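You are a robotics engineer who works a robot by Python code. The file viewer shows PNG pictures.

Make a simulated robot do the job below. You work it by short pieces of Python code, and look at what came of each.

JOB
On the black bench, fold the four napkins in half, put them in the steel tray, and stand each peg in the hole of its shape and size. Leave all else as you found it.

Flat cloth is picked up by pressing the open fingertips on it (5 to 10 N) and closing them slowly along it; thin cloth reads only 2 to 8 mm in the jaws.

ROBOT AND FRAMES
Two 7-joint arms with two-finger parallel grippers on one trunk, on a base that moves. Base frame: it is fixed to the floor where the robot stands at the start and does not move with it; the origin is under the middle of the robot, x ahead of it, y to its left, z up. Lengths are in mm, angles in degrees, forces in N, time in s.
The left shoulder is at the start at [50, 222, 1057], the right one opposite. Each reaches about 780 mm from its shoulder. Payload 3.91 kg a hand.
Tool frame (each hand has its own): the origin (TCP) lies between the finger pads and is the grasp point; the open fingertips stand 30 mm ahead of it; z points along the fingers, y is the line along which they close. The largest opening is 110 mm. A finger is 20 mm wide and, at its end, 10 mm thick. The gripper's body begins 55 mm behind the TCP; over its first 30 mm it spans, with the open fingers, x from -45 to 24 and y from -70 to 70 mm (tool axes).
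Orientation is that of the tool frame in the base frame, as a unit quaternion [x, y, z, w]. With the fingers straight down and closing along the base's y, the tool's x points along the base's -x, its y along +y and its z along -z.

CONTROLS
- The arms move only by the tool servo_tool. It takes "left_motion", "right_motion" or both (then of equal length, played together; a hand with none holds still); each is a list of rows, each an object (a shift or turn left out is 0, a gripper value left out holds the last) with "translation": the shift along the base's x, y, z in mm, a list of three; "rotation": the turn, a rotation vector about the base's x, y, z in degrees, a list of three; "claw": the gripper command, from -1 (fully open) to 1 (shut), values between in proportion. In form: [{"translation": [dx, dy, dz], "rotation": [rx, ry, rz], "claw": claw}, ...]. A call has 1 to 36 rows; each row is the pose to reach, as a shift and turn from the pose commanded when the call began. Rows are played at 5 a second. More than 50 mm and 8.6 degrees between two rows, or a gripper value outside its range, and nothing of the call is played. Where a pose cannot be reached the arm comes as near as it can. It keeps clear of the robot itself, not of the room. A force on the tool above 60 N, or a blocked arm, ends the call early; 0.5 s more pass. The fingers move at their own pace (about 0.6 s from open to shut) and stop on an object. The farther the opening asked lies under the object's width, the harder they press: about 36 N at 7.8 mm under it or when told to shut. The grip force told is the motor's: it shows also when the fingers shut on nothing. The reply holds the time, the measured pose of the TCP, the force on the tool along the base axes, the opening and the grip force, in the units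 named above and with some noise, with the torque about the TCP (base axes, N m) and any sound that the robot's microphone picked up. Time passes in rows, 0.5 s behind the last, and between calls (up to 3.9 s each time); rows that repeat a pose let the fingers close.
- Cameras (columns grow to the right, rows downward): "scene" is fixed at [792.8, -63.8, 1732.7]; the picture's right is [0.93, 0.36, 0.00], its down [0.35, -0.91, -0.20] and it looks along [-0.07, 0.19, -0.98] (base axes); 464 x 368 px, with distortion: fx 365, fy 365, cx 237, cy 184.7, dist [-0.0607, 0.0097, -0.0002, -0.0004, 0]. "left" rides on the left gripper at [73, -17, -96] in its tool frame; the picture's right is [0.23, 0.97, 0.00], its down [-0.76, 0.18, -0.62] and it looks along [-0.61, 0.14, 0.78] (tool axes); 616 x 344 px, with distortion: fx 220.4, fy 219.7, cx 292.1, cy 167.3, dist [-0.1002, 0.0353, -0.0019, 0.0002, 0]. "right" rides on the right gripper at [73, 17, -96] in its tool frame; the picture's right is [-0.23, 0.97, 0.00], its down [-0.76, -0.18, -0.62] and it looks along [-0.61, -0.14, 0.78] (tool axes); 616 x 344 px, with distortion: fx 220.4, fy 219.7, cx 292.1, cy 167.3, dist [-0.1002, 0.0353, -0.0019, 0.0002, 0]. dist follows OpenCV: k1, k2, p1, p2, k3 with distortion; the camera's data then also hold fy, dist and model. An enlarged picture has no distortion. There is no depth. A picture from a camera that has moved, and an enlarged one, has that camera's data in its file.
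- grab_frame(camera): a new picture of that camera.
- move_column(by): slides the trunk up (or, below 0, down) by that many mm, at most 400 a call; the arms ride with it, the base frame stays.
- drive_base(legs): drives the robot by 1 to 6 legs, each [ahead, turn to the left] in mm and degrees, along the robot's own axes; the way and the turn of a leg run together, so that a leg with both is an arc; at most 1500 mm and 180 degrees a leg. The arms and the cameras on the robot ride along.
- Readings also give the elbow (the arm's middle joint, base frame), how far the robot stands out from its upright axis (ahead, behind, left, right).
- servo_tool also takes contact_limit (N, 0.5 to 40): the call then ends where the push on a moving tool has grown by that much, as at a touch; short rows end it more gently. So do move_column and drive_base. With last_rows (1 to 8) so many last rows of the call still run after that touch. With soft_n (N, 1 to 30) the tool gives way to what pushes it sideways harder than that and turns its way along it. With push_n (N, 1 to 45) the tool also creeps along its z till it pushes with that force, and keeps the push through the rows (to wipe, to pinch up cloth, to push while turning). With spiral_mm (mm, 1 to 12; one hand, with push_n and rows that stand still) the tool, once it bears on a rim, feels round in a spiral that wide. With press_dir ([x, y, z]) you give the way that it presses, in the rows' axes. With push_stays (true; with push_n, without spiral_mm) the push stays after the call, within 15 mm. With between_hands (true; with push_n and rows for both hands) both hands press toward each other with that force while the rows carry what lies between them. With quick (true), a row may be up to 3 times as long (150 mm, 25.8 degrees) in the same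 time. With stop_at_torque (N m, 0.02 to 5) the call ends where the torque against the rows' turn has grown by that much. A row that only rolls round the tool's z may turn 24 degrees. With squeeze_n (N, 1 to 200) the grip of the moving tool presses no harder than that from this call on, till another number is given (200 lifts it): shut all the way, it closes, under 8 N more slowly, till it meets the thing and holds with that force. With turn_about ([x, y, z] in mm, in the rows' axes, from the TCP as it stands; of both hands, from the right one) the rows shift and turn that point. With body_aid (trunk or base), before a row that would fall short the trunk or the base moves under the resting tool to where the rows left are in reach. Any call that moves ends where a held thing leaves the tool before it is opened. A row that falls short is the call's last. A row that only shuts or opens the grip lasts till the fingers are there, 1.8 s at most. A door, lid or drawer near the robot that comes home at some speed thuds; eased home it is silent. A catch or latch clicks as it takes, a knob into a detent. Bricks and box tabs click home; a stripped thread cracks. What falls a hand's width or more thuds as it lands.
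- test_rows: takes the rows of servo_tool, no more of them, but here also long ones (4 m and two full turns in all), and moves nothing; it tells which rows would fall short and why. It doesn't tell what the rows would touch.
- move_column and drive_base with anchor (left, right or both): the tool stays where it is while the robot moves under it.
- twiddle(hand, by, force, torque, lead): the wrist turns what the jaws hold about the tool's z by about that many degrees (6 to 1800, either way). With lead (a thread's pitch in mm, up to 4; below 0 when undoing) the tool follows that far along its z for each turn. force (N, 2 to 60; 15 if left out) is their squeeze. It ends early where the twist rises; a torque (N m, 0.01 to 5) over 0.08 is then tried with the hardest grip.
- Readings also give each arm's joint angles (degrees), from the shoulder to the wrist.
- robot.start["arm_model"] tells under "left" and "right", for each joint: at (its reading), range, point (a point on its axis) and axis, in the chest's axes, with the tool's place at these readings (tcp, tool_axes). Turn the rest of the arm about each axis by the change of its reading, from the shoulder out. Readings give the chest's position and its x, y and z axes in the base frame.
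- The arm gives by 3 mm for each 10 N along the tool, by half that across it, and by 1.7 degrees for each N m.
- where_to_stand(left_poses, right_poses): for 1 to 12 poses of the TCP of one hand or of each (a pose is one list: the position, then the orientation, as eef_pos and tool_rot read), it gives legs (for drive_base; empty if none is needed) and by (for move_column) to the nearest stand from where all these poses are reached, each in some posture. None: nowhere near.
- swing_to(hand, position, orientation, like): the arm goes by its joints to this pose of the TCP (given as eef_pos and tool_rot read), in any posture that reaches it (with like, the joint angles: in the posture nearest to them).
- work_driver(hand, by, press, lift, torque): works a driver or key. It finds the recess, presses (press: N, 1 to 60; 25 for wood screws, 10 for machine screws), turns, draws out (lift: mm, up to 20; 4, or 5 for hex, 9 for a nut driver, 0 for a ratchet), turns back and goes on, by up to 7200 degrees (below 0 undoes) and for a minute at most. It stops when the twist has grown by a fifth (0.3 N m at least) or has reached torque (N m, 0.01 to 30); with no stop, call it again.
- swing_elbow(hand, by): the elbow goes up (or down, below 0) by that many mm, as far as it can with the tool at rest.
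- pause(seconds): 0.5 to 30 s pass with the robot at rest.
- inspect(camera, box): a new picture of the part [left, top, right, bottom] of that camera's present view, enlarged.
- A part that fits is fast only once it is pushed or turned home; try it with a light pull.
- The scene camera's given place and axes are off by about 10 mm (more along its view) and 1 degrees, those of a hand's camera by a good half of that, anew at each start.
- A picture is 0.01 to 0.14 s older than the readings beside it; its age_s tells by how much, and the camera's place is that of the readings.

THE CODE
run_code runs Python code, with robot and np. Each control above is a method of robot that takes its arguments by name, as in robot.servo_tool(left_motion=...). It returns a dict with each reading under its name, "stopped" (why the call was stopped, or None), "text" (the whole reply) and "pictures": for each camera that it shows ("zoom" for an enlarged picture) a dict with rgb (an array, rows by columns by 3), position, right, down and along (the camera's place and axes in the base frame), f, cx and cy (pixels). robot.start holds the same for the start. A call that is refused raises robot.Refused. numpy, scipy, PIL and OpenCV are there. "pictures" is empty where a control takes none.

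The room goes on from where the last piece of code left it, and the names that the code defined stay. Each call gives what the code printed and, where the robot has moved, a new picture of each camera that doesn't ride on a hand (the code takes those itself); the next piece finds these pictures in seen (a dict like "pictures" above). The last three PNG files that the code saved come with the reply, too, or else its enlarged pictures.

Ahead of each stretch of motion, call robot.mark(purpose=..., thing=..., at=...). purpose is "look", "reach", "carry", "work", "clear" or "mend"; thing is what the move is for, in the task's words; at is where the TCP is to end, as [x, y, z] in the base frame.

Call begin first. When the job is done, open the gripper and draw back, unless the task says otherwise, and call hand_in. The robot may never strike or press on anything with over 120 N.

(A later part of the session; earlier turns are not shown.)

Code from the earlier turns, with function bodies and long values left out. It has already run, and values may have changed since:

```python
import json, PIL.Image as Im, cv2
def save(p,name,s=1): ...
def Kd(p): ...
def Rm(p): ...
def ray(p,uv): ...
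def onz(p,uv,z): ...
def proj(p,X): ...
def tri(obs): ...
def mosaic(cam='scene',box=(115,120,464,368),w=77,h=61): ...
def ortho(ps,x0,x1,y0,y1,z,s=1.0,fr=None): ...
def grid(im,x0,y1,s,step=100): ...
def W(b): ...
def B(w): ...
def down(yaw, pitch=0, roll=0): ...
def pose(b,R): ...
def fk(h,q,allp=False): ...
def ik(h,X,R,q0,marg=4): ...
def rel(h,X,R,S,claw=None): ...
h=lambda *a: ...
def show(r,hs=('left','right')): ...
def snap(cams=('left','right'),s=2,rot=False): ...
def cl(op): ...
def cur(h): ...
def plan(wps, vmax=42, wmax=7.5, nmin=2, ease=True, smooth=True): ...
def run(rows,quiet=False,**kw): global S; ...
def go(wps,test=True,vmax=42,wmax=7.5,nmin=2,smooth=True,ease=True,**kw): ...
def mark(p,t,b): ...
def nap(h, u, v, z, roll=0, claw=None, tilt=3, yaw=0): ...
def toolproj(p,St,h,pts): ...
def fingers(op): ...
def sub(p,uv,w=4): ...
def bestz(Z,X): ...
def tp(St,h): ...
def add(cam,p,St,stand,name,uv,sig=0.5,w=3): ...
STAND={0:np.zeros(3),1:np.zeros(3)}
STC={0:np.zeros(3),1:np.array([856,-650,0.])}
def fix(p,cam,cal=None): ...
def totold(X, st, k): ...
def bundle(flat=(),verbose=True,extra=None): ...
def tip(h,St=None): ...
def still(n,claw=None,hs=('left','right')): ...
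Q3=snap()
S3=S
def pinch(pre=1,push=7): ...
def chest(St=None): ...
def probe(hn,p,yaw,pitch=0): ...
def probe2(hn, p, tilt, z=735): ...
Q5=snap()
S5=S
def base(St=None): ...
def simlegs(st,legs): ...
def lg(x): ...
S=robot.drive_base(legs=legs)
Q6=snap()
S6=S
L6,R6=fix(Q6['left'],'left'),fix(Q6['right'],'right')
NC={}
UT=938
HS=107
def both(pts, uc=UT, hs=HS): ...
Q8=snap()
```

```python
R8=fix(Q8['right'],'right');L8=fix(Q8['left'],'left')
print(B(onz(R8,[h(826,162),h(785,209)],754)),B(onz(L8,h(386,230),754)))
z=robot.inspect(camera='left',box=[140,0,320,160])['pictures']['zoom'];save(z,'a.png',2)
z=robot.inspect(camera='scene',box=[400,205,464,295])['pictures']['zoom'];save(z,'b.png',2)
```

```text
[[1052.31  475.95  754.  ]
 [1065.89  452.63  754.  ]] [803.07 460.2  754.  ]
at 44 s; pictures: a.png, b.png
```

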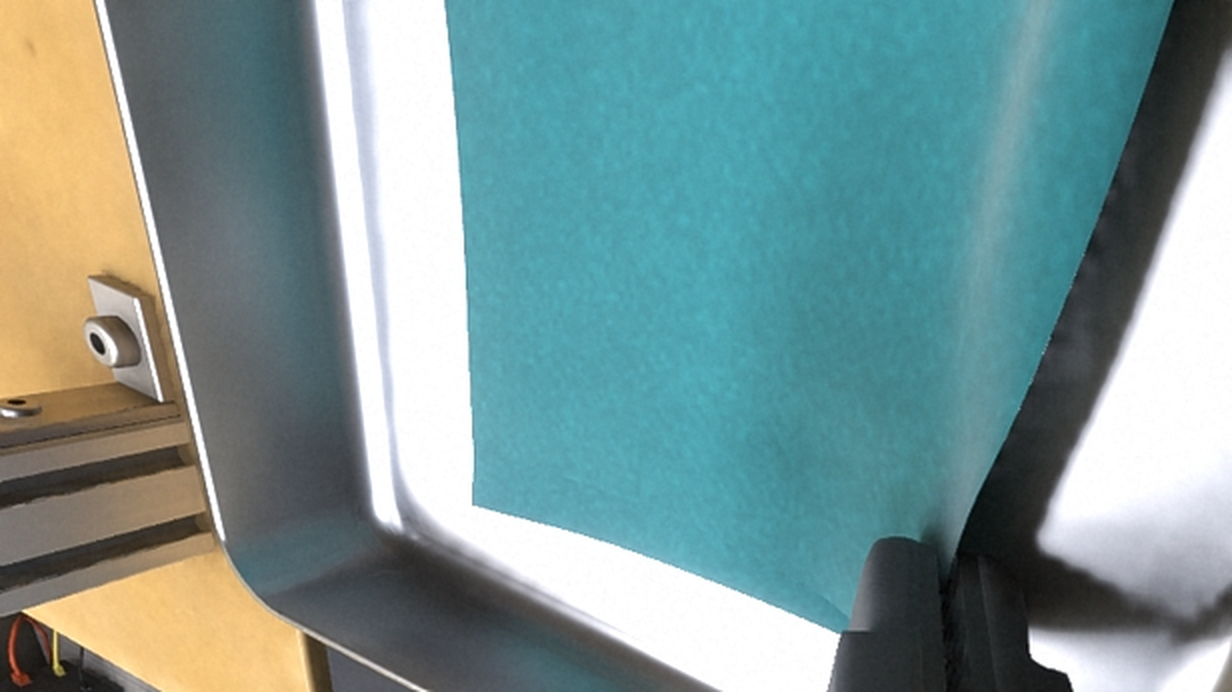

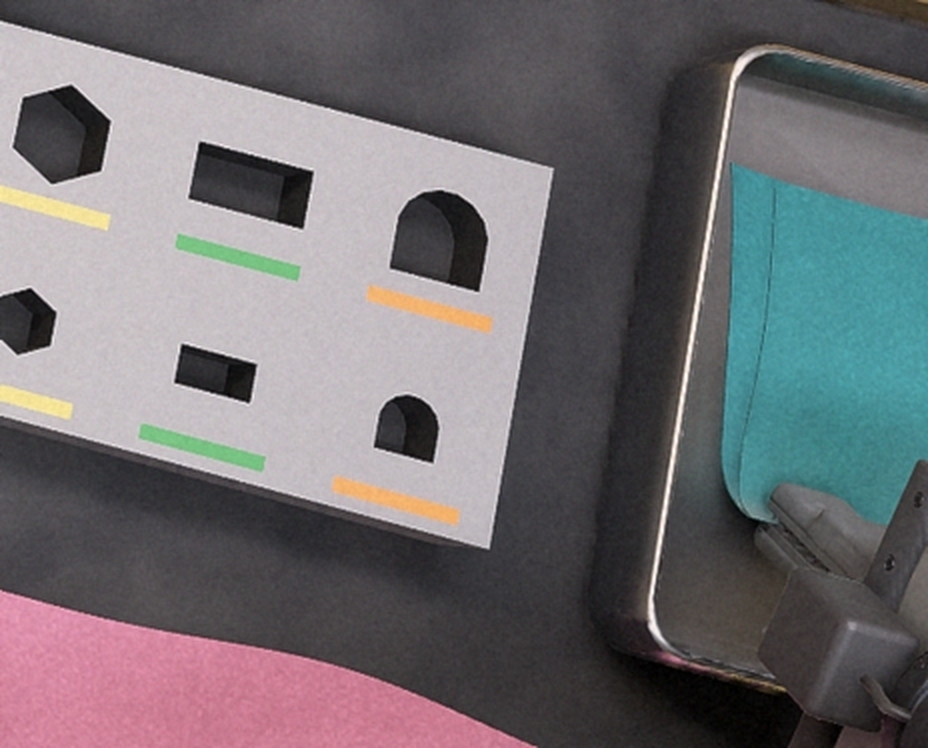

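```python
def pinchpts(FL,NL,FR,NR,dv=1.5):
    a=(np.array(FL[:2])+NL[:2])/2;b=(np.array(FR[:2])+NR[:2])/2
    d=(b-a)/np.linalg.norm(b-a);n=np.array([-d[1],d[0]]);c=(a+b)/2+3.5*d+dv*n
    return c-107*d,c+107*d,np.degrees(np.arctan2(d[1],d[0]))
def release(thing,v,z):
    mark('clear',thing,(UT,v-25,z+55))
    run(still(2,cl(16)),quiet=True)
def leave(v,z,roll=25):
    s_,c_=np.sin(np.radians(roll)),np.cos(np.radians(roll))
    return both([(v-45*s_+4,z+45*c_,roll,cl(16))])
pl,pr,yw=pinchpts((862.6,266.6),(854,14.4),(1109.5,258),(1101.4,8.5));print(pl,pr,yw)
release('teal napkin',352,767)
go(leave(352,767),vmax=18)
Q9=snap(s=1)
mark('reach','yellow napkin',(*(pl+pr)/2,820))
go({'left':[nap('left',(831+pl[0])/2,240,825,10,cl(38)),nap('left',*pl,785,0,cl(38),yaw=yw)],'right':[nap('right',(1045+pr[0])/2,240,825,10,cl(38)),nap('right',*pr,785,0,cl(38),yaw=yw)]},vmax=35)
Q10=snap();S10=S
Im.fromarray(np.hstack([Q9['left']['rgb'],Q9['right']['rgb']]).astype(np.uint8)).save('a.png')
```

```text
[878.46 141.41] [1092.37  135.13] -1.6802561720272897
t 46.3 stopped None
left B [829.6 324.2 835. ] F [-0.9, 0.0, -0.8] M [0.06, -0.06, 0.0] op 16.0 gf 0.1 q [  98.   21. -110.   88. -107.   64.   -8.]
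right B [1047.1  324.7  834.6] F [1.1, -0.4, -1.7] M [0.17, 0.22, -0.1] op 16.0 gf 0.0 q [  96.   32. -108.   83. -100.   55.  -44.]
base [ 818. -232.] 80.6 out [620.0, 290.0, 380.0, 440.0] chest z 1057.0
left joints allow a turn about the tool's z of: [160.0, -210.0]
right joints allow a turn about the tool's z of: [220.0, -130.0]
t 48.1 stopped None
left B [877.  141.1 814.7] F [0.1, -0.2, -1.1] M [0.13, 0.08, 0.02] op 38.8 gf 0.1 q [  95.   15. -106.  103.  -88.   72.    5.]
right B [1093.3  134.6  815.4] F [1.8, 0.2, -1.0] M [-0.06, 0.4, -0.01] op 38.8 gf 0.0 q [ 101.   53. -114.  111.  -87.   71.  -41.]
base [ 818. -232.] 80.6 out [470.0, 290.0, 340.0, 520.0] chest z 1058.2
left joints allow a turn about the tool's z of: [170.0, -170.0]
right joints allow a turn about the tool's z of: [210.0, -130.0]
at 48 s; pictures: scene, left.png, right.png, a.png
```

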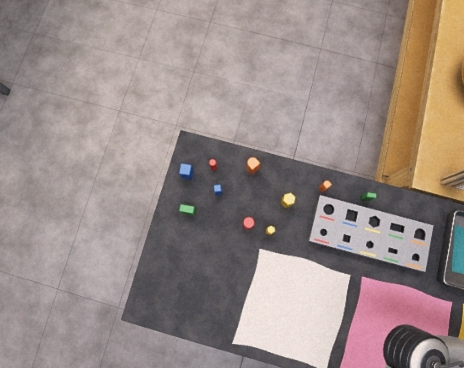

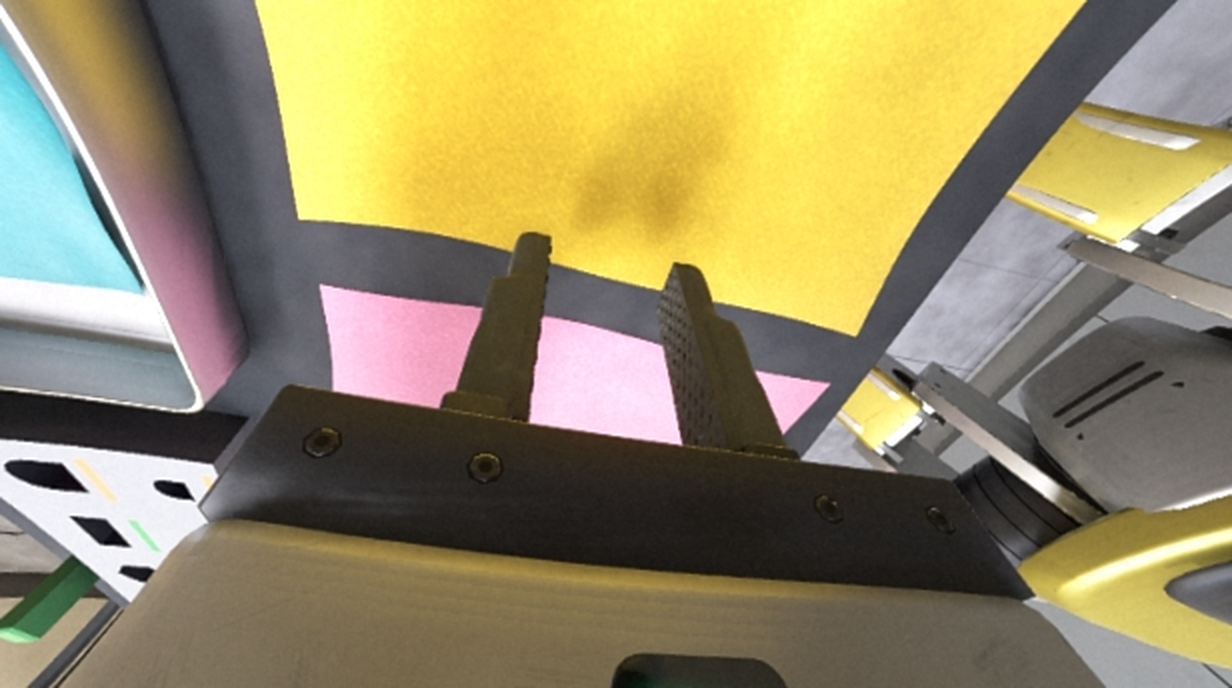

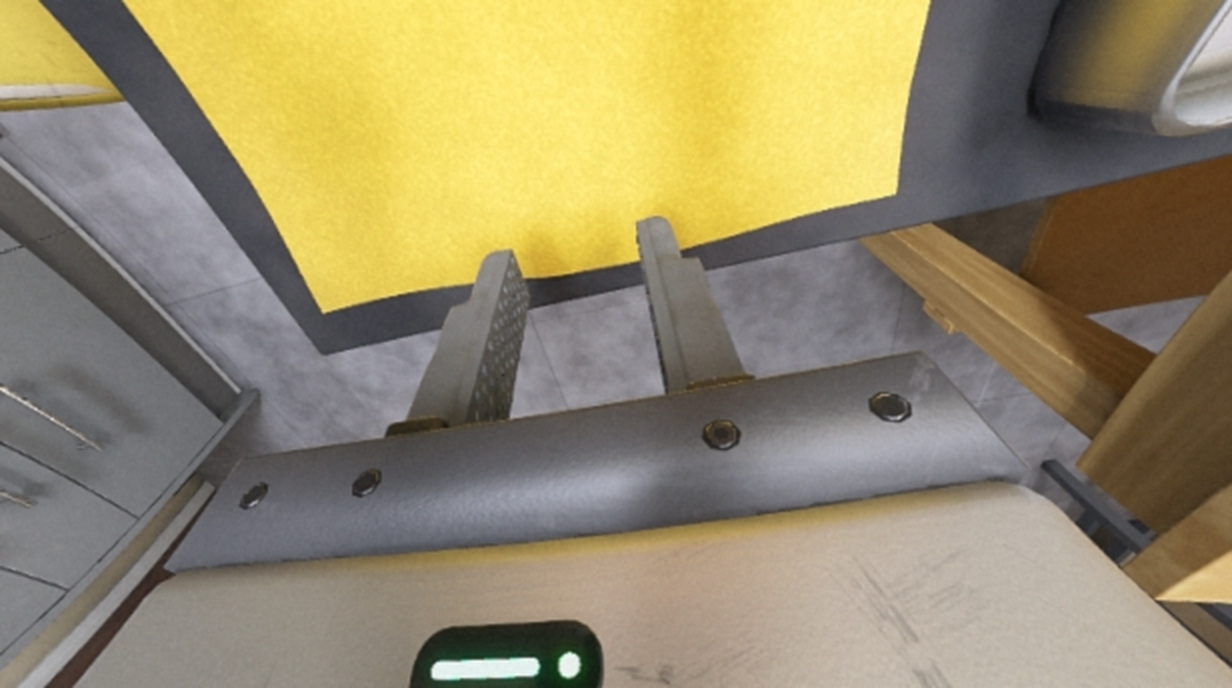

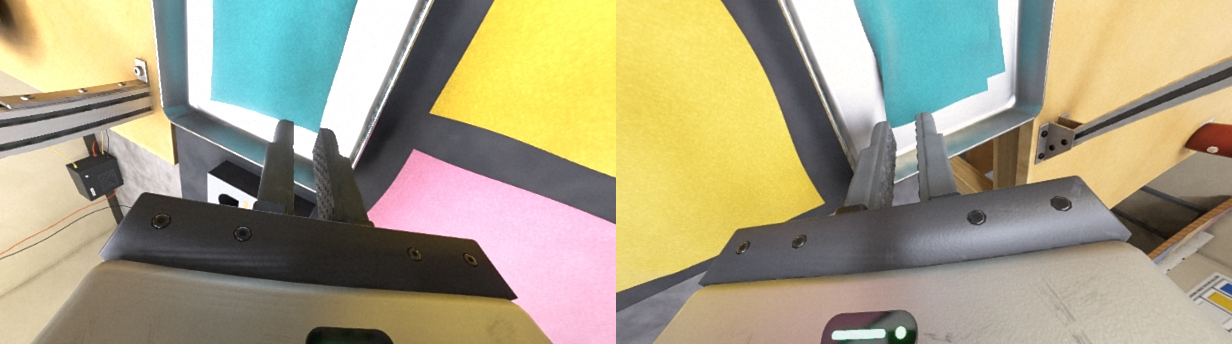

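```python
STAND[2]=np.zeros(3);STC[2]=np.array([*S['robot x, y, heading'][:2],0.])
for k,c,uv in [('tFL','left',(230,244)),('tNL','left',(880,385)),('tFR','right',(948,240)),('tNR','right',(277,346)),('wFL','right',(941,310)),('wNL','right',(326,398))]: add(c,Q3[c],S3,1,k,h(*uv),0.7)
for k,c,uv in [('wFL','right',(786,176)),('wNL','right',(438,238))]: add(c,Q5[c],S5,1,k,h(*uv))
for k,c,uv in [('pNL','left',(934,346)),('wNR','left',(924,369)),('pNR','right',(196,149)),('yNL','right',(236,182)),('yNR','right',(455,402)),('yFR','right',(700,297))]: add(c,Q6[c],S6,2,k,h(*uv))
for k,c,uv in [('yFL','left',(298,219)),('yNL','left',(857,336)),('pFR','left',(320,285)),('pNR','left',(831,383)),('yFR','right',(896,193)),('yNR','right',(323,313))]: add(c,Q10[c],S10,2,k,h(*uv))
FLAT=[a+b for a in 'twpy' for b in ('FL','FR','NL','NR')]
ZT,LM=bundle(flat=FLAT,extra=lambda cal,st,zt,L:[(zt-751)/0.7])
def lm(k,s): return B(totold(LM[k],STAND[s],s))
for k in FLAT:
    if k in LM: print(k,lm(k,2))
for k,c,uv in [('yFL','left',(298,219)),('yNL','left',(857,336)),('yFR','right',(896,193)),('yNR','right',(323,313))]:
    p=fix(Q10[c],c);NC[k]=B(onz(p,sub(p,h(*uv),3),751));print(k,NC[k])
pl,pr,yw=pinchpts(NC['yFL'],NC['yNL'],NC['yFR'],NC['yNR']);print(pl,pr,yw)
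```

```text
{'scene': array([-1.07,  4.  , -7.39, -0.15, -0.  ,  0.41]), 'left': array([-5.75, -2.01, -1.73, -0.77, -0.74, -0.11]), 'right': array([ 1.88,  1.71, -1.18, -0.65, -0.31,  0.08])} {0: array([0., 0., 0.]), 1: array([ 0.85, -0.34,  0.03]), 2: array([ 3.16,  4.51, -0.08])} 749.6330962209938
right 1 tNR [-0.02  0.97]
right 1 wNL [0.48 0.91]
left 1 (10, 25.45, 30) [-6.38 -0.22]
left 1 (-10, 25.45, 30) [-8.83  3.9 ]
right 1 (10, 25.45, 30) [-9.66 -0.61]
left 0 (10, -54.9, 30) [ 3.48 -0.08]
left 0 (10, 54.9, 30) [ 1.76 -0.92]
left 0 (-10, 54.9, 30) [0.3  1.98]
right 0 (10, 54.9, 30) [-2.47  0.61]
tFL [ 17.9  265.09 749.56]
tFR [268.75 260.29 749.7 ]
tNL [ 10.03  12.96 749.45]
tNR [259.89   7.58 749.47]
wFL [298.75 264.4  749.7 ]
wFR [549.26 259.05 749.63]
wNL [289.94  11.37 749.59]
wNR [544.43  11.82 749.63]
pFL [580.14 263.16 749.63]
pFR [831.08 258.05 749.62]
pNL [574.9   15.88 749.63]
pNR [822.52   6.62 749.67]
yFL [861.3  262.11 749.73]
yFR [1111.37  257.5   749.63]
yNL [852.73  10.49 749.65]
yNR [1102.98    3.54  749.64]
yFL [861.86 261.36 751.  ]
yNL [853.24  11.25 751.  ]
yFR [1110.63  256.65  751.  ]
yNR [1102.29    4.53  751.  ]
[878.57 137.32] [1092.51  132.41] -1.3154319676249604
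at 48 s; pictures: none, as the robot has not moved
```

```python
def pinch(thing,pl,pr,yw,push=7):
    mark('reach',thing,(*(pl+pr)/2,781))
    go({'left':[nap('left',*pl,753.5,yaw=yw)],'right':[nap('right',*pr,753.5,yaw=yw)]},vmax=18,quiet=True)
    mark('work',thing,(*(pl+pr)/2,781))
    ops=[38]*4+[34,30,26,22,18,14,0,0,0]
    rows={h+'_motion':[dict(translation=[0,0,0],claw=cl(o)) for o in ops] for h in ('left','right')}
    run(rows,push_n=push);print(tip('left'),tip('right'))
pinch('yellow napkin',pl,pr,yw)
Q11=snap();S11=S
```

```text
t 52.2 stopped None
left B [877.5 137.3 781.5] F [0.2, -0.4, 6.2] M [0.25, -0.09, 0.13] op 1.9 gf 35.9 q [  92.   15. -108.  102.  -93.   68.    6.]
right B [1093.7  131.9  781.5] F [-0.4, -0.8, 6.8] M [-0.24, 0.19, -0.06] op 1.9 gf 35.3 q [  96.   52. -115.  111.  -92.   68.  -41.]
base [ 818. -232.] 80.6 out [460.0, 290.0, 340.0, 520.0] chest z 1058.2
left joints allow a turn about the tool's z of: [170.0, -170.0]
right joints allow a turn about the tool's z of: [210.0, -130.0]
[879.28 137.41 751.55] [1092.29  132.09  751.53]
at 52 s; pictures: scene, left.png, right.png
```

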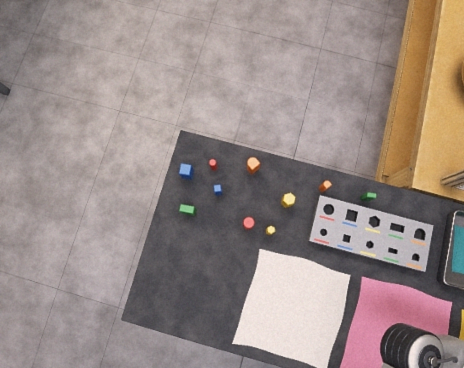

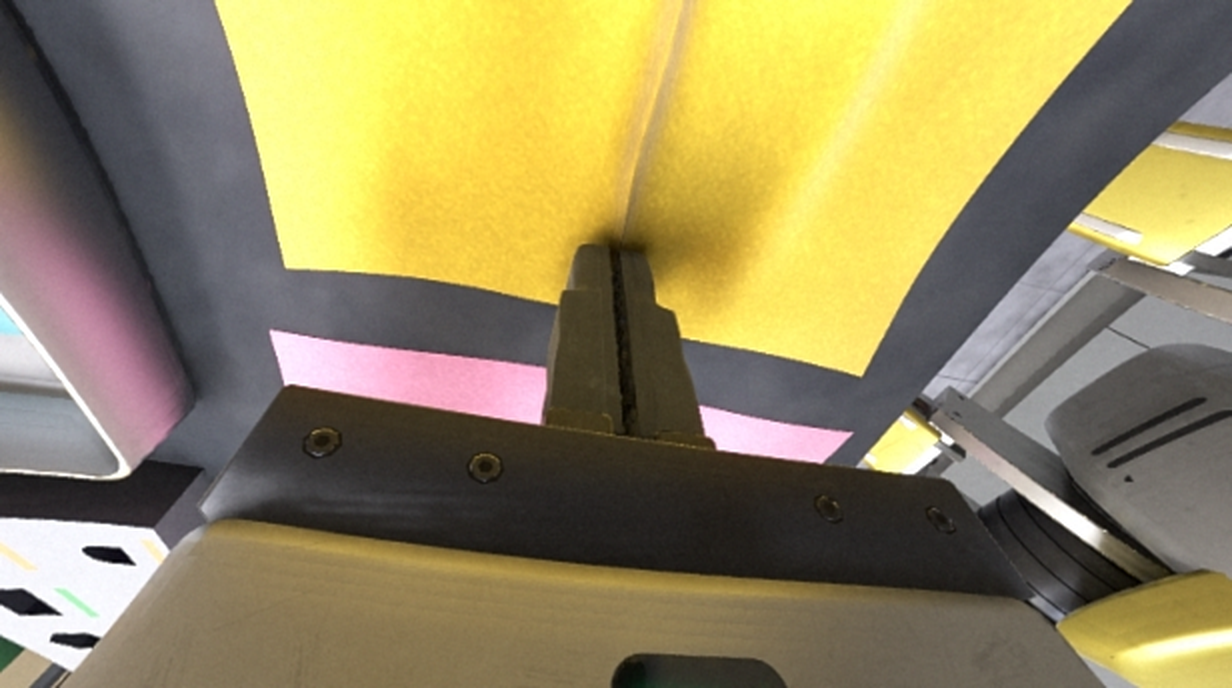

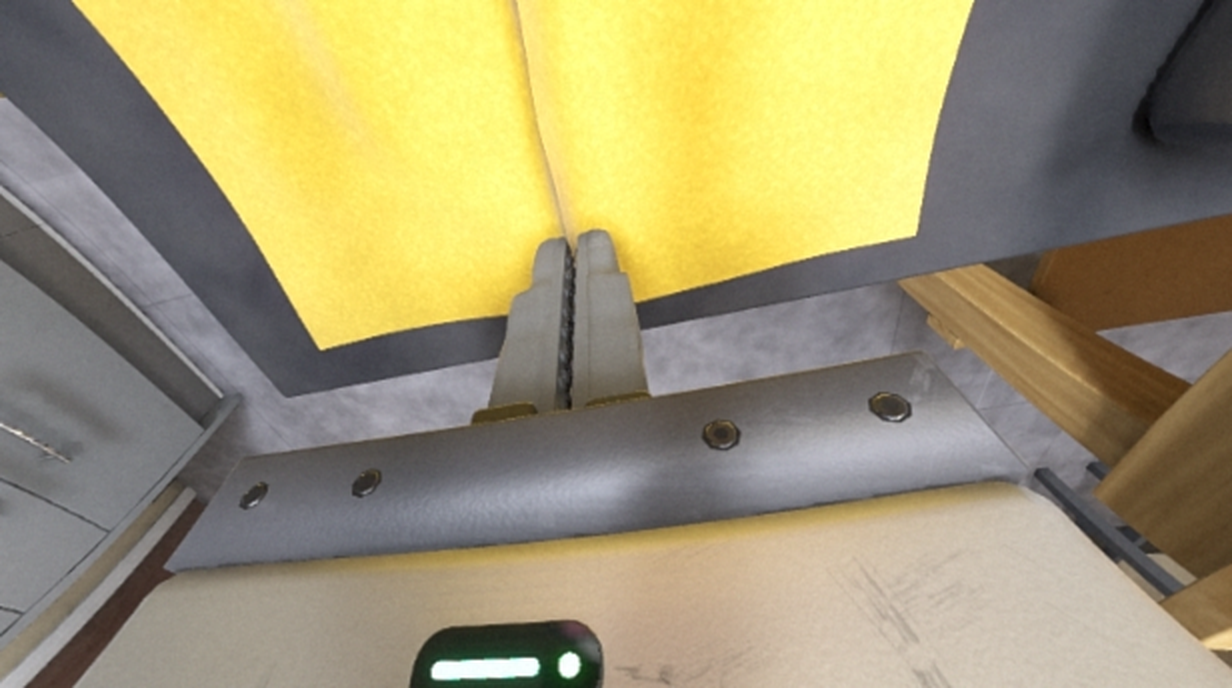

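```python
def corners(Qx,d):
    for c,uvs in d.items():
        p=fix(Qx[c],c);cs=[B(onz(p,sub(p,h(*uv),3),751)) for uv in uvs];t=tip(c)
        print(c,[np.round(x[:2],1) for x in cs],'rel',[np.round(x[:2]-t[:2],1) for x in cs])
corners(Q11,{'left':[(284,267),(863,377)],'right':[(917,235),(319,350)]})
```

```text
left [array([861. , 245.3]), array([855.4,  24.7])] rel [array([-18.3, 107.9]), array([ -23.9, -112.7])]
right [array([1109.8,  243.1]), array([1104.5,   21.8])] rel [array([ 17.5, 111. ]), array([  12.2, -110.3])]
at 52 s; pictures: none, as the robot has not moved
```

```python
def lift_carry(thing,pl,pr,yw,dz):
    c=(pl+pr)/2
    def at(f,v,z,roll):
        u=c[0]+(UT-c[0])*f;a=np.radians(yw*(1-f));d=107*np.array([np.cos(a),np.sin(a)])
        return nap('left',u-d[0],v-d[1],z,roll,yaw=yw*(1-f)),nap('right',u+d[0],v+d[1],z,roll,yaw=yw*(1-f))
    ps=[at(0,c[1],810,0),at(0.02,c[1]+3,875,0),at(0.45,c[1]+80,925,6),at(0.95,385,921,24),at(1,474,880+dz,42)]
    mark('work',thing,(UT,454,902+dz))
    go({'left':[p[0] for p in ps],'right':[p[1] for p in ps]},vmax=26,wmax=5);print(tip('left'),tip('right'))
lift_carry('yellow napkin',tip('left')[:2],tip('right')[:2],yw,4)
Q12=snap()
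```

```text
t 56.9 stopped None
left B [828.5 454.5 903.8] F [1.7, 0.8, 0.8] M [-0.02, -0.08, 0.05] op 1.9 gf 35.4 q [  98.   14. -108.   61. -114.   57.  -22.]
right B [1046.4  454.6  903.6] F [-1.0, 1.2, -0.2] M [-0.12, -0.02, -0.05] op 1.9 gf 35.9 q [  94.   17. -102.   50.  -97.   45.  -60.]
base [ 818. -232.] 80.6 out [740.0, 290.0, 340.0, 360.0] chest z 1058.1
left joints allow a turn about the tool's z of: [150.0, -220.0]
right joints allow a turn about the tool's z of: [230.0, -110.0]
[829.94 474.34 881.36] [1044.66  474.56  881.23]
at 58 s; pictures: scene, left.png, right.png
```

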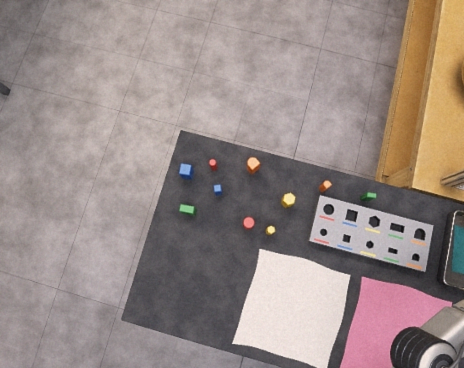

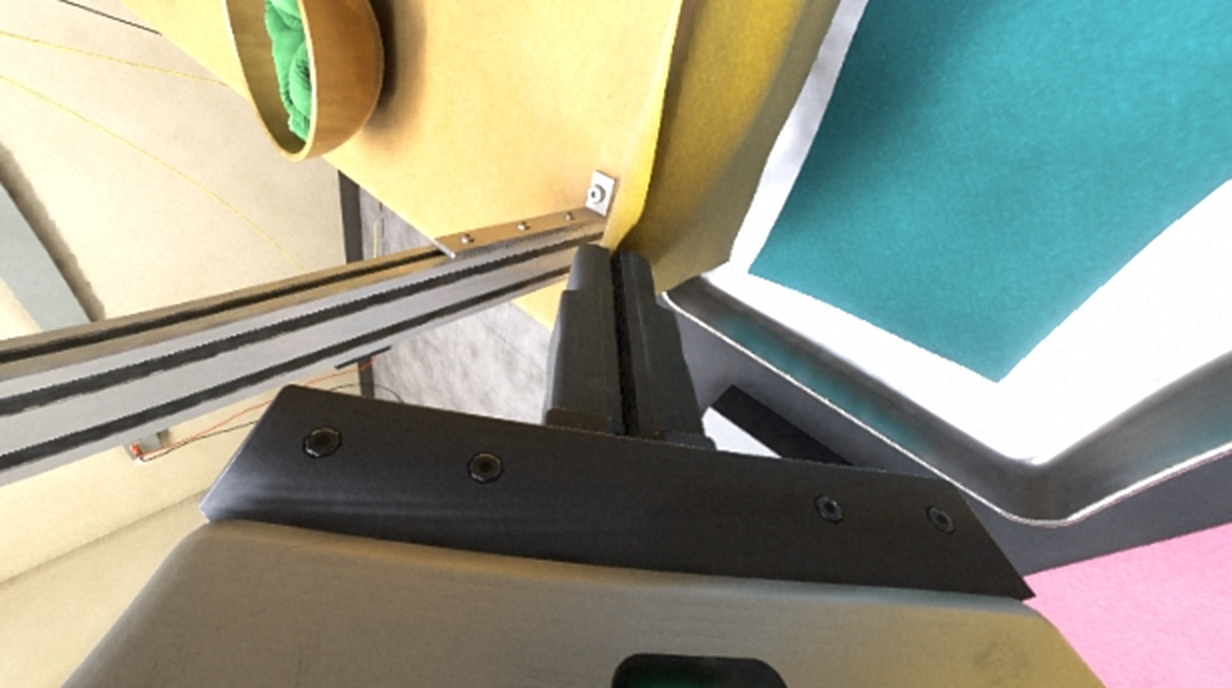

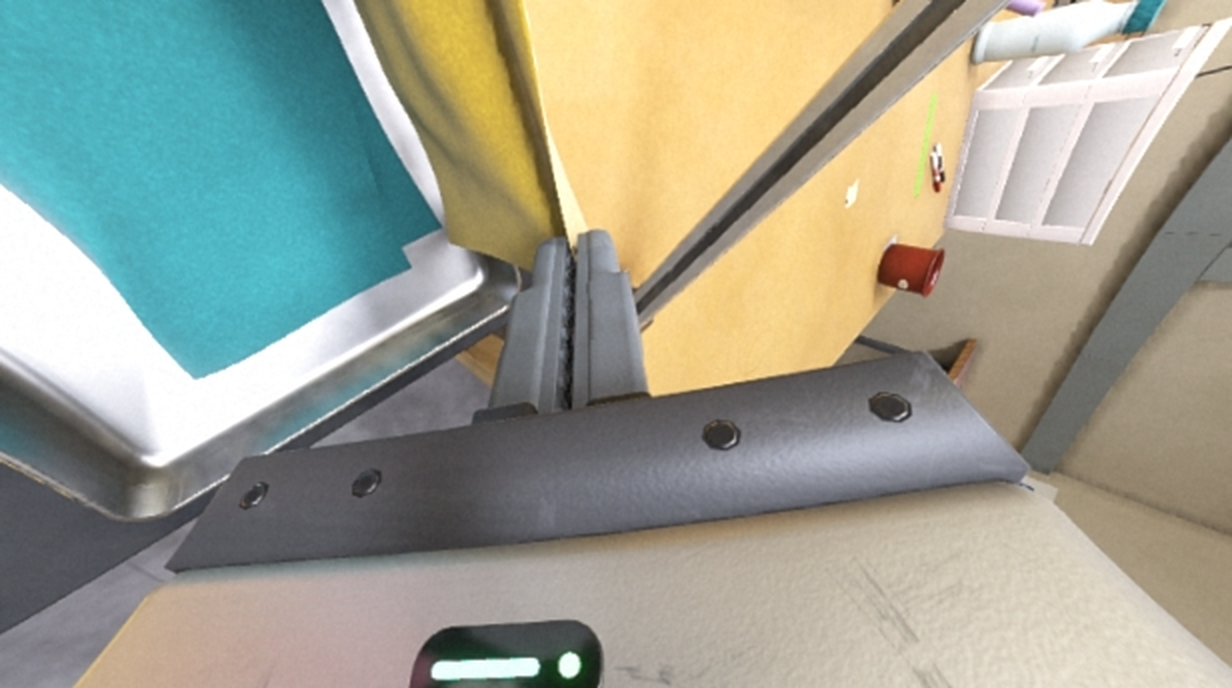

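```python
def trayview(Qx,name,z=755):
    a=ortho([fix(Qx['left'],'left')],770,938,285,515,z,3,W);b=ortho([fix(Qx['right'],'right')],938,1106,285,515,z,3,W)
    Im.fromarray(grid(np.hstack([a,b]),770,515,3,50)).save(name)
trayview(Q12,'a.png')
def lay(thing,dz,ve=355):
    mark('carry',thing,(UT,ve-12,794+dz))
    go(both([(465,864+dz,41),(439,845+dz,37),(ve,767+dz,25)]),vmax=14,wmax=4);print(tip('left'),tip('right'))
lay('yellow napkin',3)
Q13=snap()
```

```text
t 60.8 stopped None
left B [829.8 341.8 797.6] F [0.2, 1.9, 1.4] M [-0.28, -0.11, -0.01] op 1.9 gf 36.1 q [  92.   19. -111.   81. -110.   61.  -10.]
right B [1046.9  341.8  796.9] F [1.3, 0.2, 2.1] M [-0.18, 0.4, 0.12] op 1.9 gf 35.8 q [  92.   28. -110.   75. -100.   50.  -46.]
base [ 818. -232.] 80.6 out [640.0, 290.0, 370.0, 420.0] chest z 1057.7
left joints allow a turn about the tool's z of: [160.0, -210.0]
right joints allow a turn about the tool's z of: [220.0, -120.0]
[831.28 354.43 770.44] [1045.49  354.56  769.77]
at 61 s; pictures: scene, a.png, left.png, right.png
```

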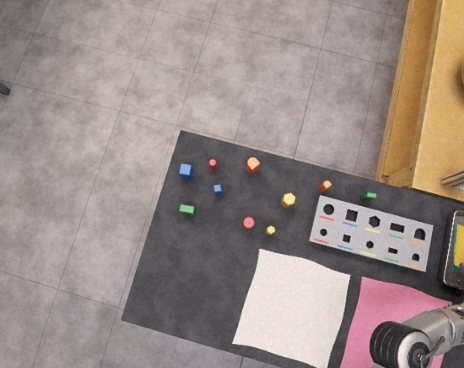

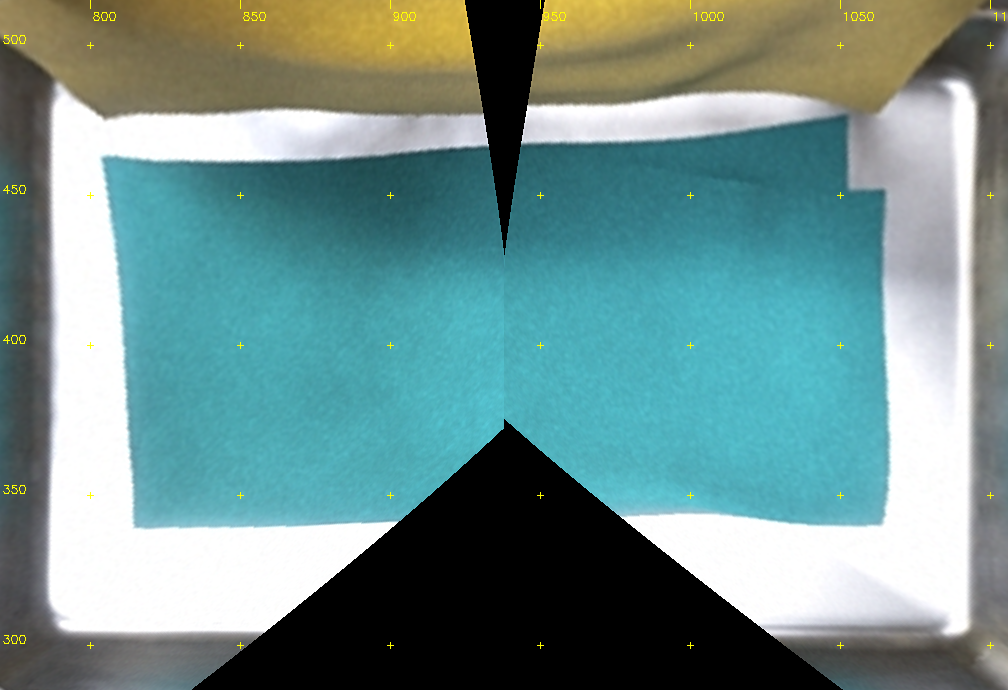

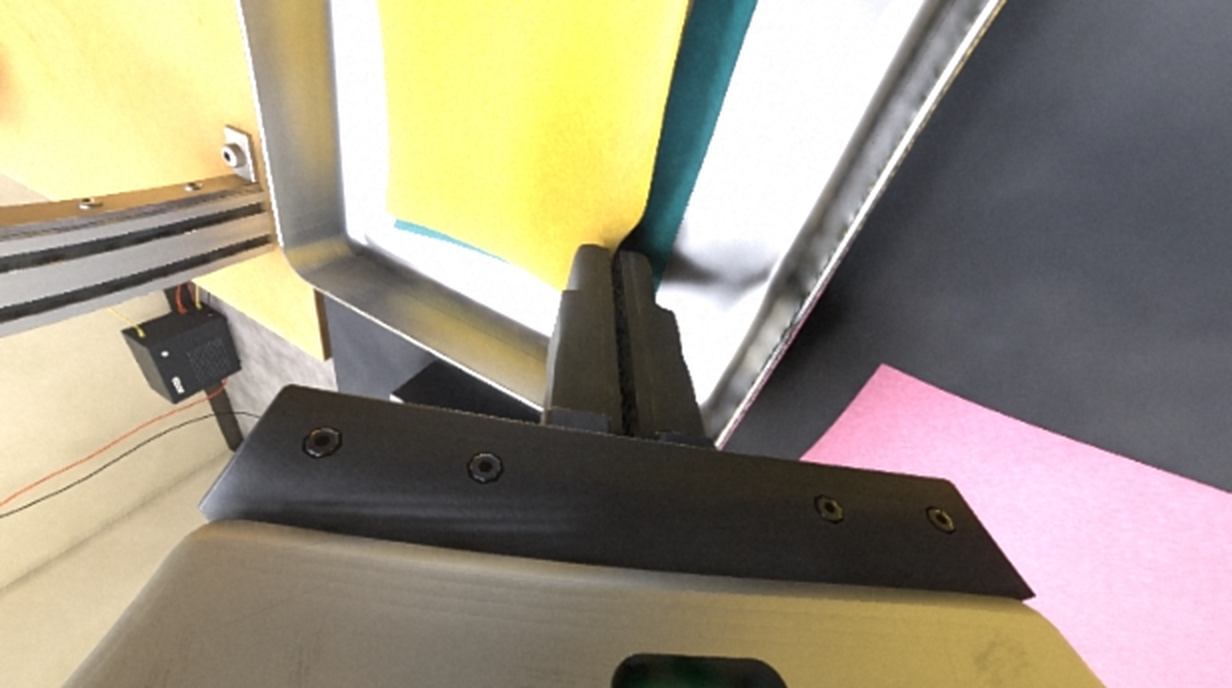

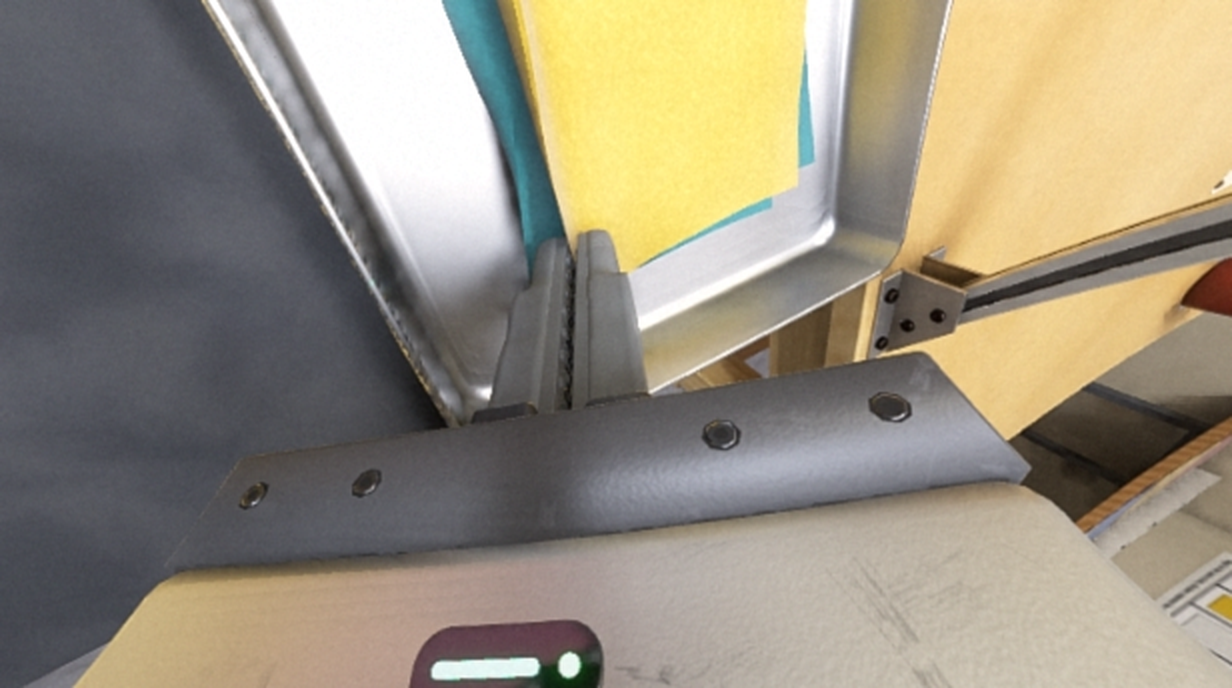

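```python
def to_hover(thing,pl,pr,yw):
    tl,tr=tip('left'),tip('right')
    mark('reach',thing,(*(pl+pr)/2,815))
    go({'left':[nap('left',(tl[0]+pl[0])/2,240,828,10,cl(38)),nap('left',*pl,785,0,cl(38),yaw=yw)],'right':[nap('right',(tr[0]+pr[0])/2,240,828,10,cl(38)),nap('right',*pr,785,0,cl(38),yaw=yw)]},vmax=35)
release('yellow napkin',355,770)
go(leave(355,770),vmax=18,quiet=True)
Q14=snap(s=1)
pl,pr,yw=pinchpts((580.1,263.2),(571.6,11.5),(831.1,258),(822.5,6.6))
to_hover('pink napkin',pl,pr,yw)
Q15=snap();S15=S
Im.fromarray(np.hstack([Q14['left']['rgb'],Q14['right']['rgb']]).astype(np.uint8)).save('a.png')
```

```text
t 65.3 stopped None
left B [596.1 138.3 814.4] F [0.2, 1.4, 0.4] M [-0.11, -0.01, 0.04] op 37.6 gf 0.0 q [ 100.   74. -114.  129.  -95.   74.  -27.]
right B [813.8 134.4 815. ] F [2.2, 0.7, 0.7] M [-0.11, 0.42, 0.03] op 38.0 gf 0.1 q [  97.    4. -107.   97.  -84.   70.   -8.]
base [ 818. -232.] 80.6 out [420.0, 290.0, 570.0, 290.0] chest z 1057.3
left joints allow a turn about the tool's z of: [140.0, -200.0]
right joints allow a turn about the tool's z of: [180.0, -160.0]
at 65 s; pictures: scene, left.png, right.png, a.png
```

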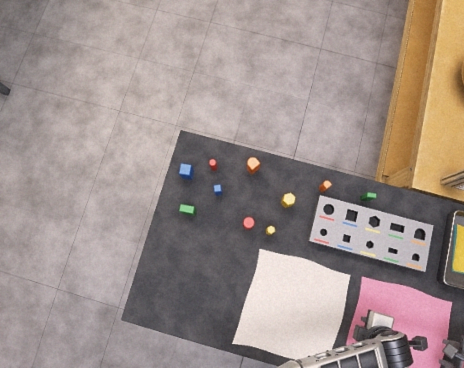

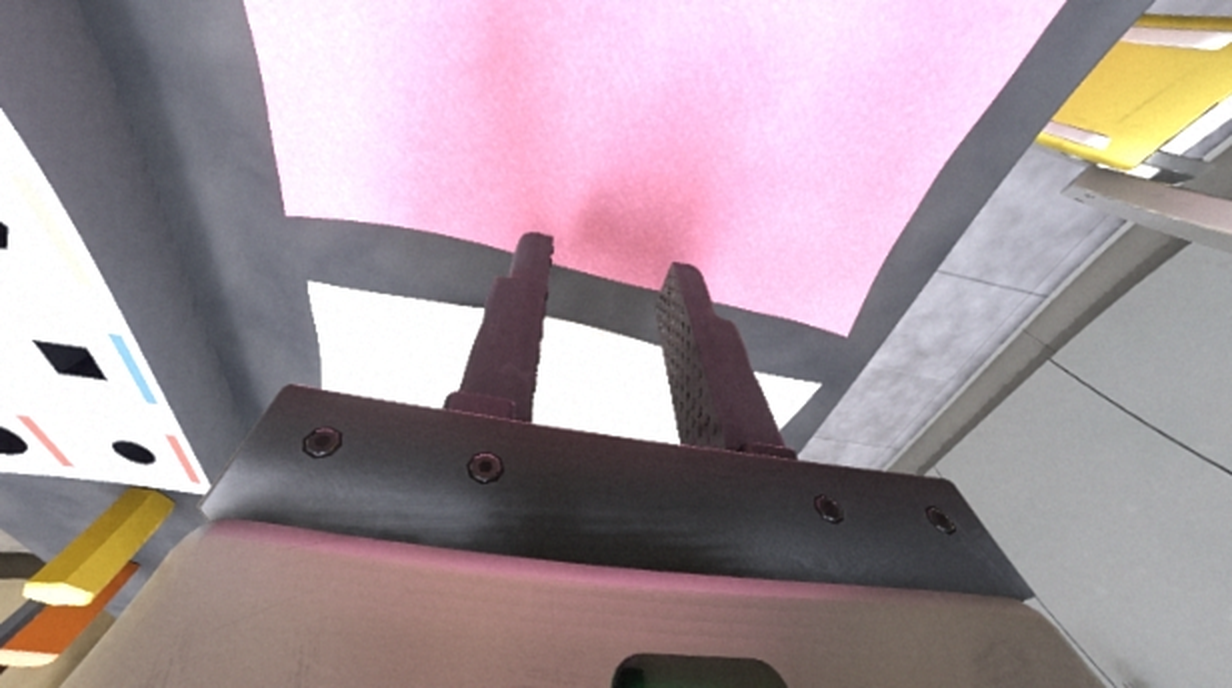

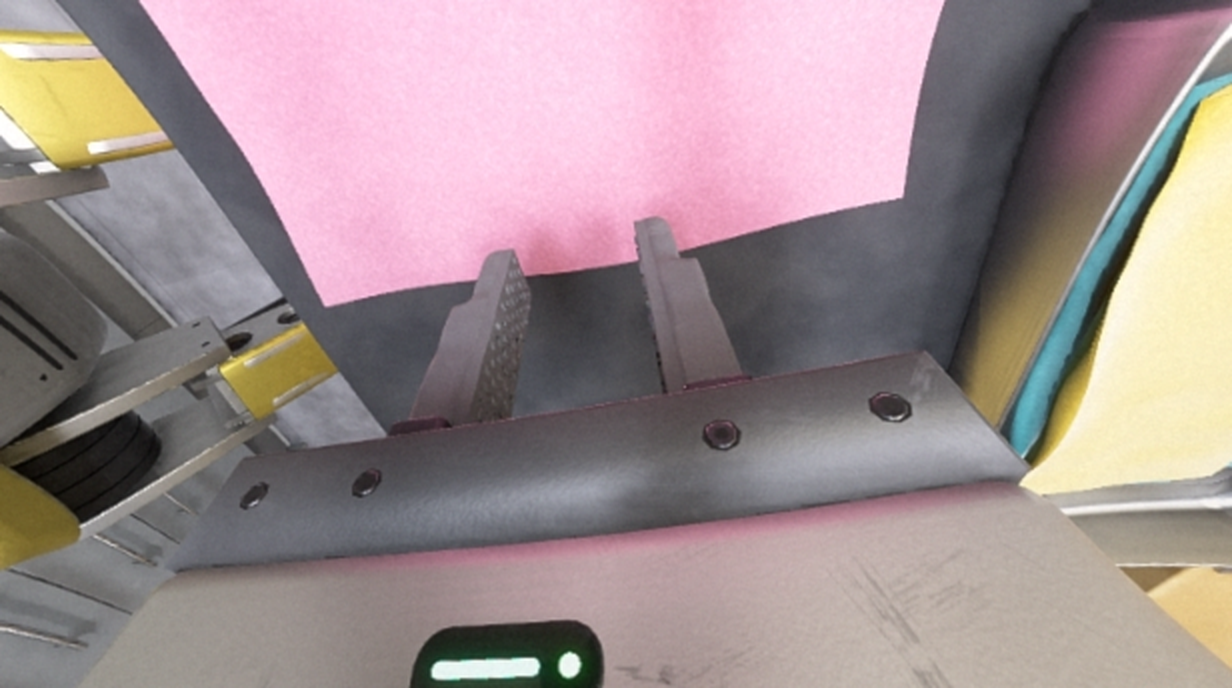

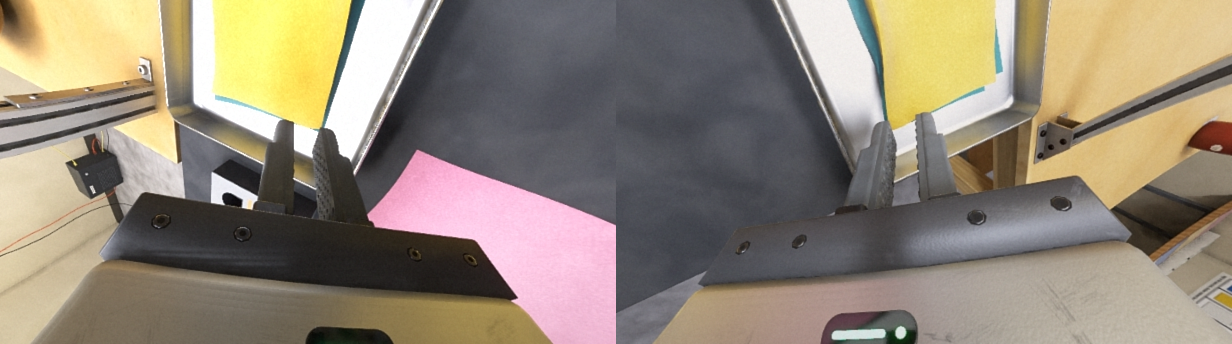

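```python
def meas(Qx,lst):
    for k,c,uv in lst:
        p=fix(Qx[c],c);NC[k]=B(onz(p,sub(p,h(*uv),3),751));print(k,NC[k])
lst=[('pFL','left',(285,215)),('pNL','left',(848,337)),('wFR','left',(307,281)),('wNR','left',(823,383)),('pFR','right',(903,198)),('pNR','right',(326,307))]
meas(Q15,lst)
for k,c,uv in lst: add(c,Q15[c],S15,2,k,h(*uv))
pl,pr,yw=pinchpts(NC['pFL'],NC['pNL'],NC['pFR'],NC['pNR'],1.0);print(pl,pr,yw)
pinch('pink napkin',pl,pr,yw)
Q16=snap()
```

```text
pFL [581.67 264.19 751.  ]
pNL [573.56  14.63 751.  ]
wFR [552.6  259.68 751.  ]
wNR [544.1   10.98 751.  ]
pFR [831.37 259.64 751.  ]
pNR [822.1    8.43 751.  ]
[598.72 139.95] [812.67 135.34] -1.2355705615609627
t 69.7 stopped None
left B [598.1 140.6 781.4] F [0.9, -1.3, 9.7] M [0.18, -0.01, 0.11] op 1.9 gf 35.8 q [  97.   71. -118.  126.  -99.   69.  -26.]
right B [813.7 135.4 781.7] F [2.7, -0.1, 4.6] M [0.03, 0.36, -0.04] op 1.9 gf 35.4 q [  93.    4. -110.   95.  -88.   67.   -8.]
base [ 818. -232.] 80.6 out [420.0, 290.0, 560.0, 290.0] chest z 1058.5
left joints allow a turn about the tool's z of: [140.0, -200.0]
right joints allow a turn about the tool's z of: [180.0, -160.0]
[599.66 140.67 751.44] [812.04 135.46 751.74]
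at 70 s; pictures: scene, left.png, right.png
```

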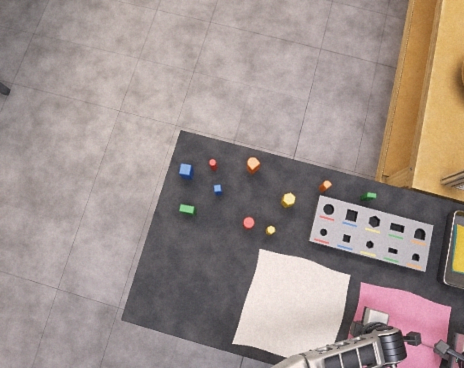

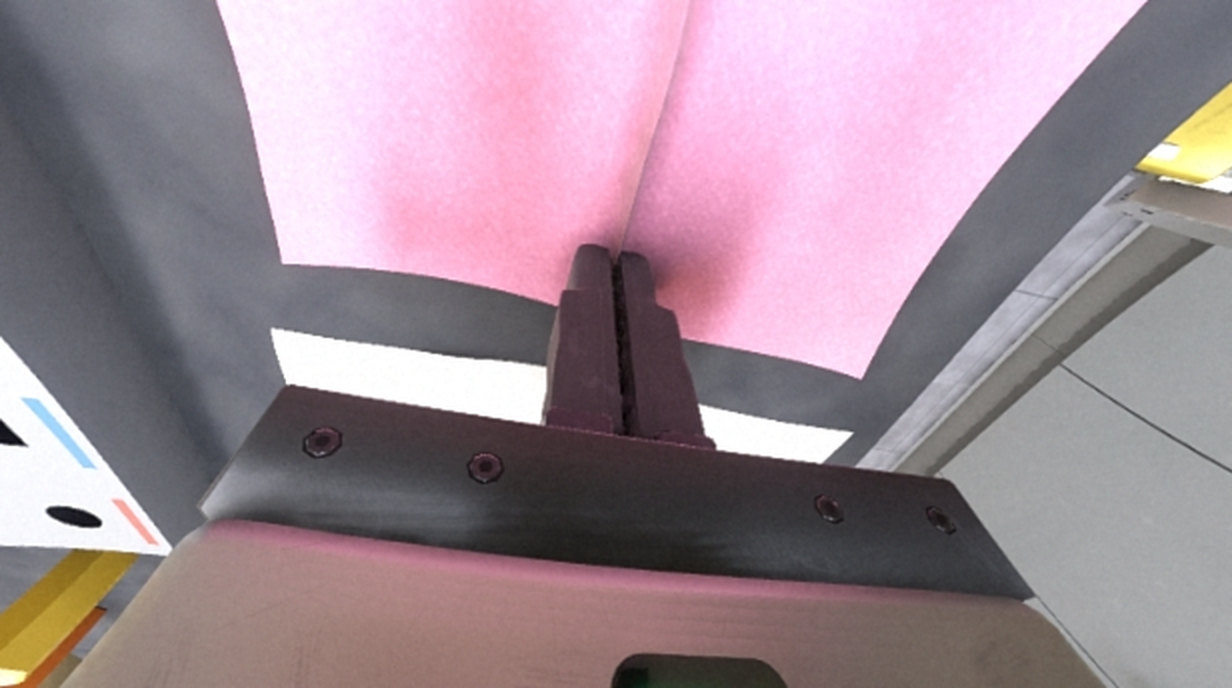

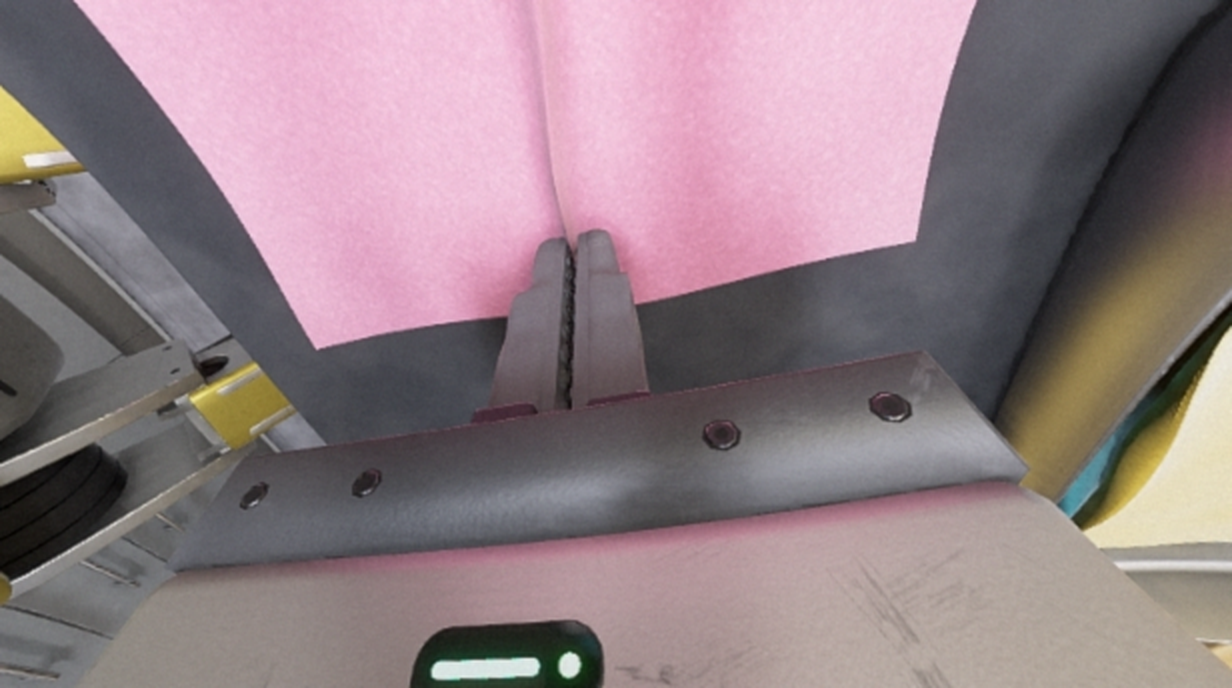

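```python
corners(Q16,{'left':[(282,264),(862,380)],'right':[(916,240),(316,350)]})
lift_carry('pink napkin',tip('left')[:2],tip('right')[:2],yw,7)
Q17=snap();trayview(Q17,'a.png',757)
```

```text
left [array([582.5, 249.5]), array([575.2,  27.3])] rel [array([-17.1, 108.8]), array([ -24.5, -113.4])]
right [array([831.1, 246.5]), array([824. ,  23.4])] rel [array([ 19.1, 111.1]), array([  11.9, -112.1])]
t 75.0 stopped None
left B [828.6 453.8 905.9] F [0.9, -0.2, 0.5] M [0.1, 0.12, 0.0] op 1.9 gf 35.9 q [  99.   13. -109.   62. -112.   56.  -22.]
right B [1046.5  454.4  905.7] F [-0.9, 0.3, -0.8] M [0.21, 0.06, -0.07] op 1.9 gf 35.6 q [  93.   17.  -99.   50. -100.   46.  -60.]
base [ 818. -232.] 80.6 out [740.0, 290.0, 340.0, 360.0] chest z 1058.1
left joints allow a turn about the tool's z of: [150.0, -220.0]
right joints allow a turn about the tool's z of: [230.0, -110.0]
[830.14 473.62 883.47] [1044.93  474.42  883.38]
at 76 s; pictures: scene, left.png, right.png, a.png
```

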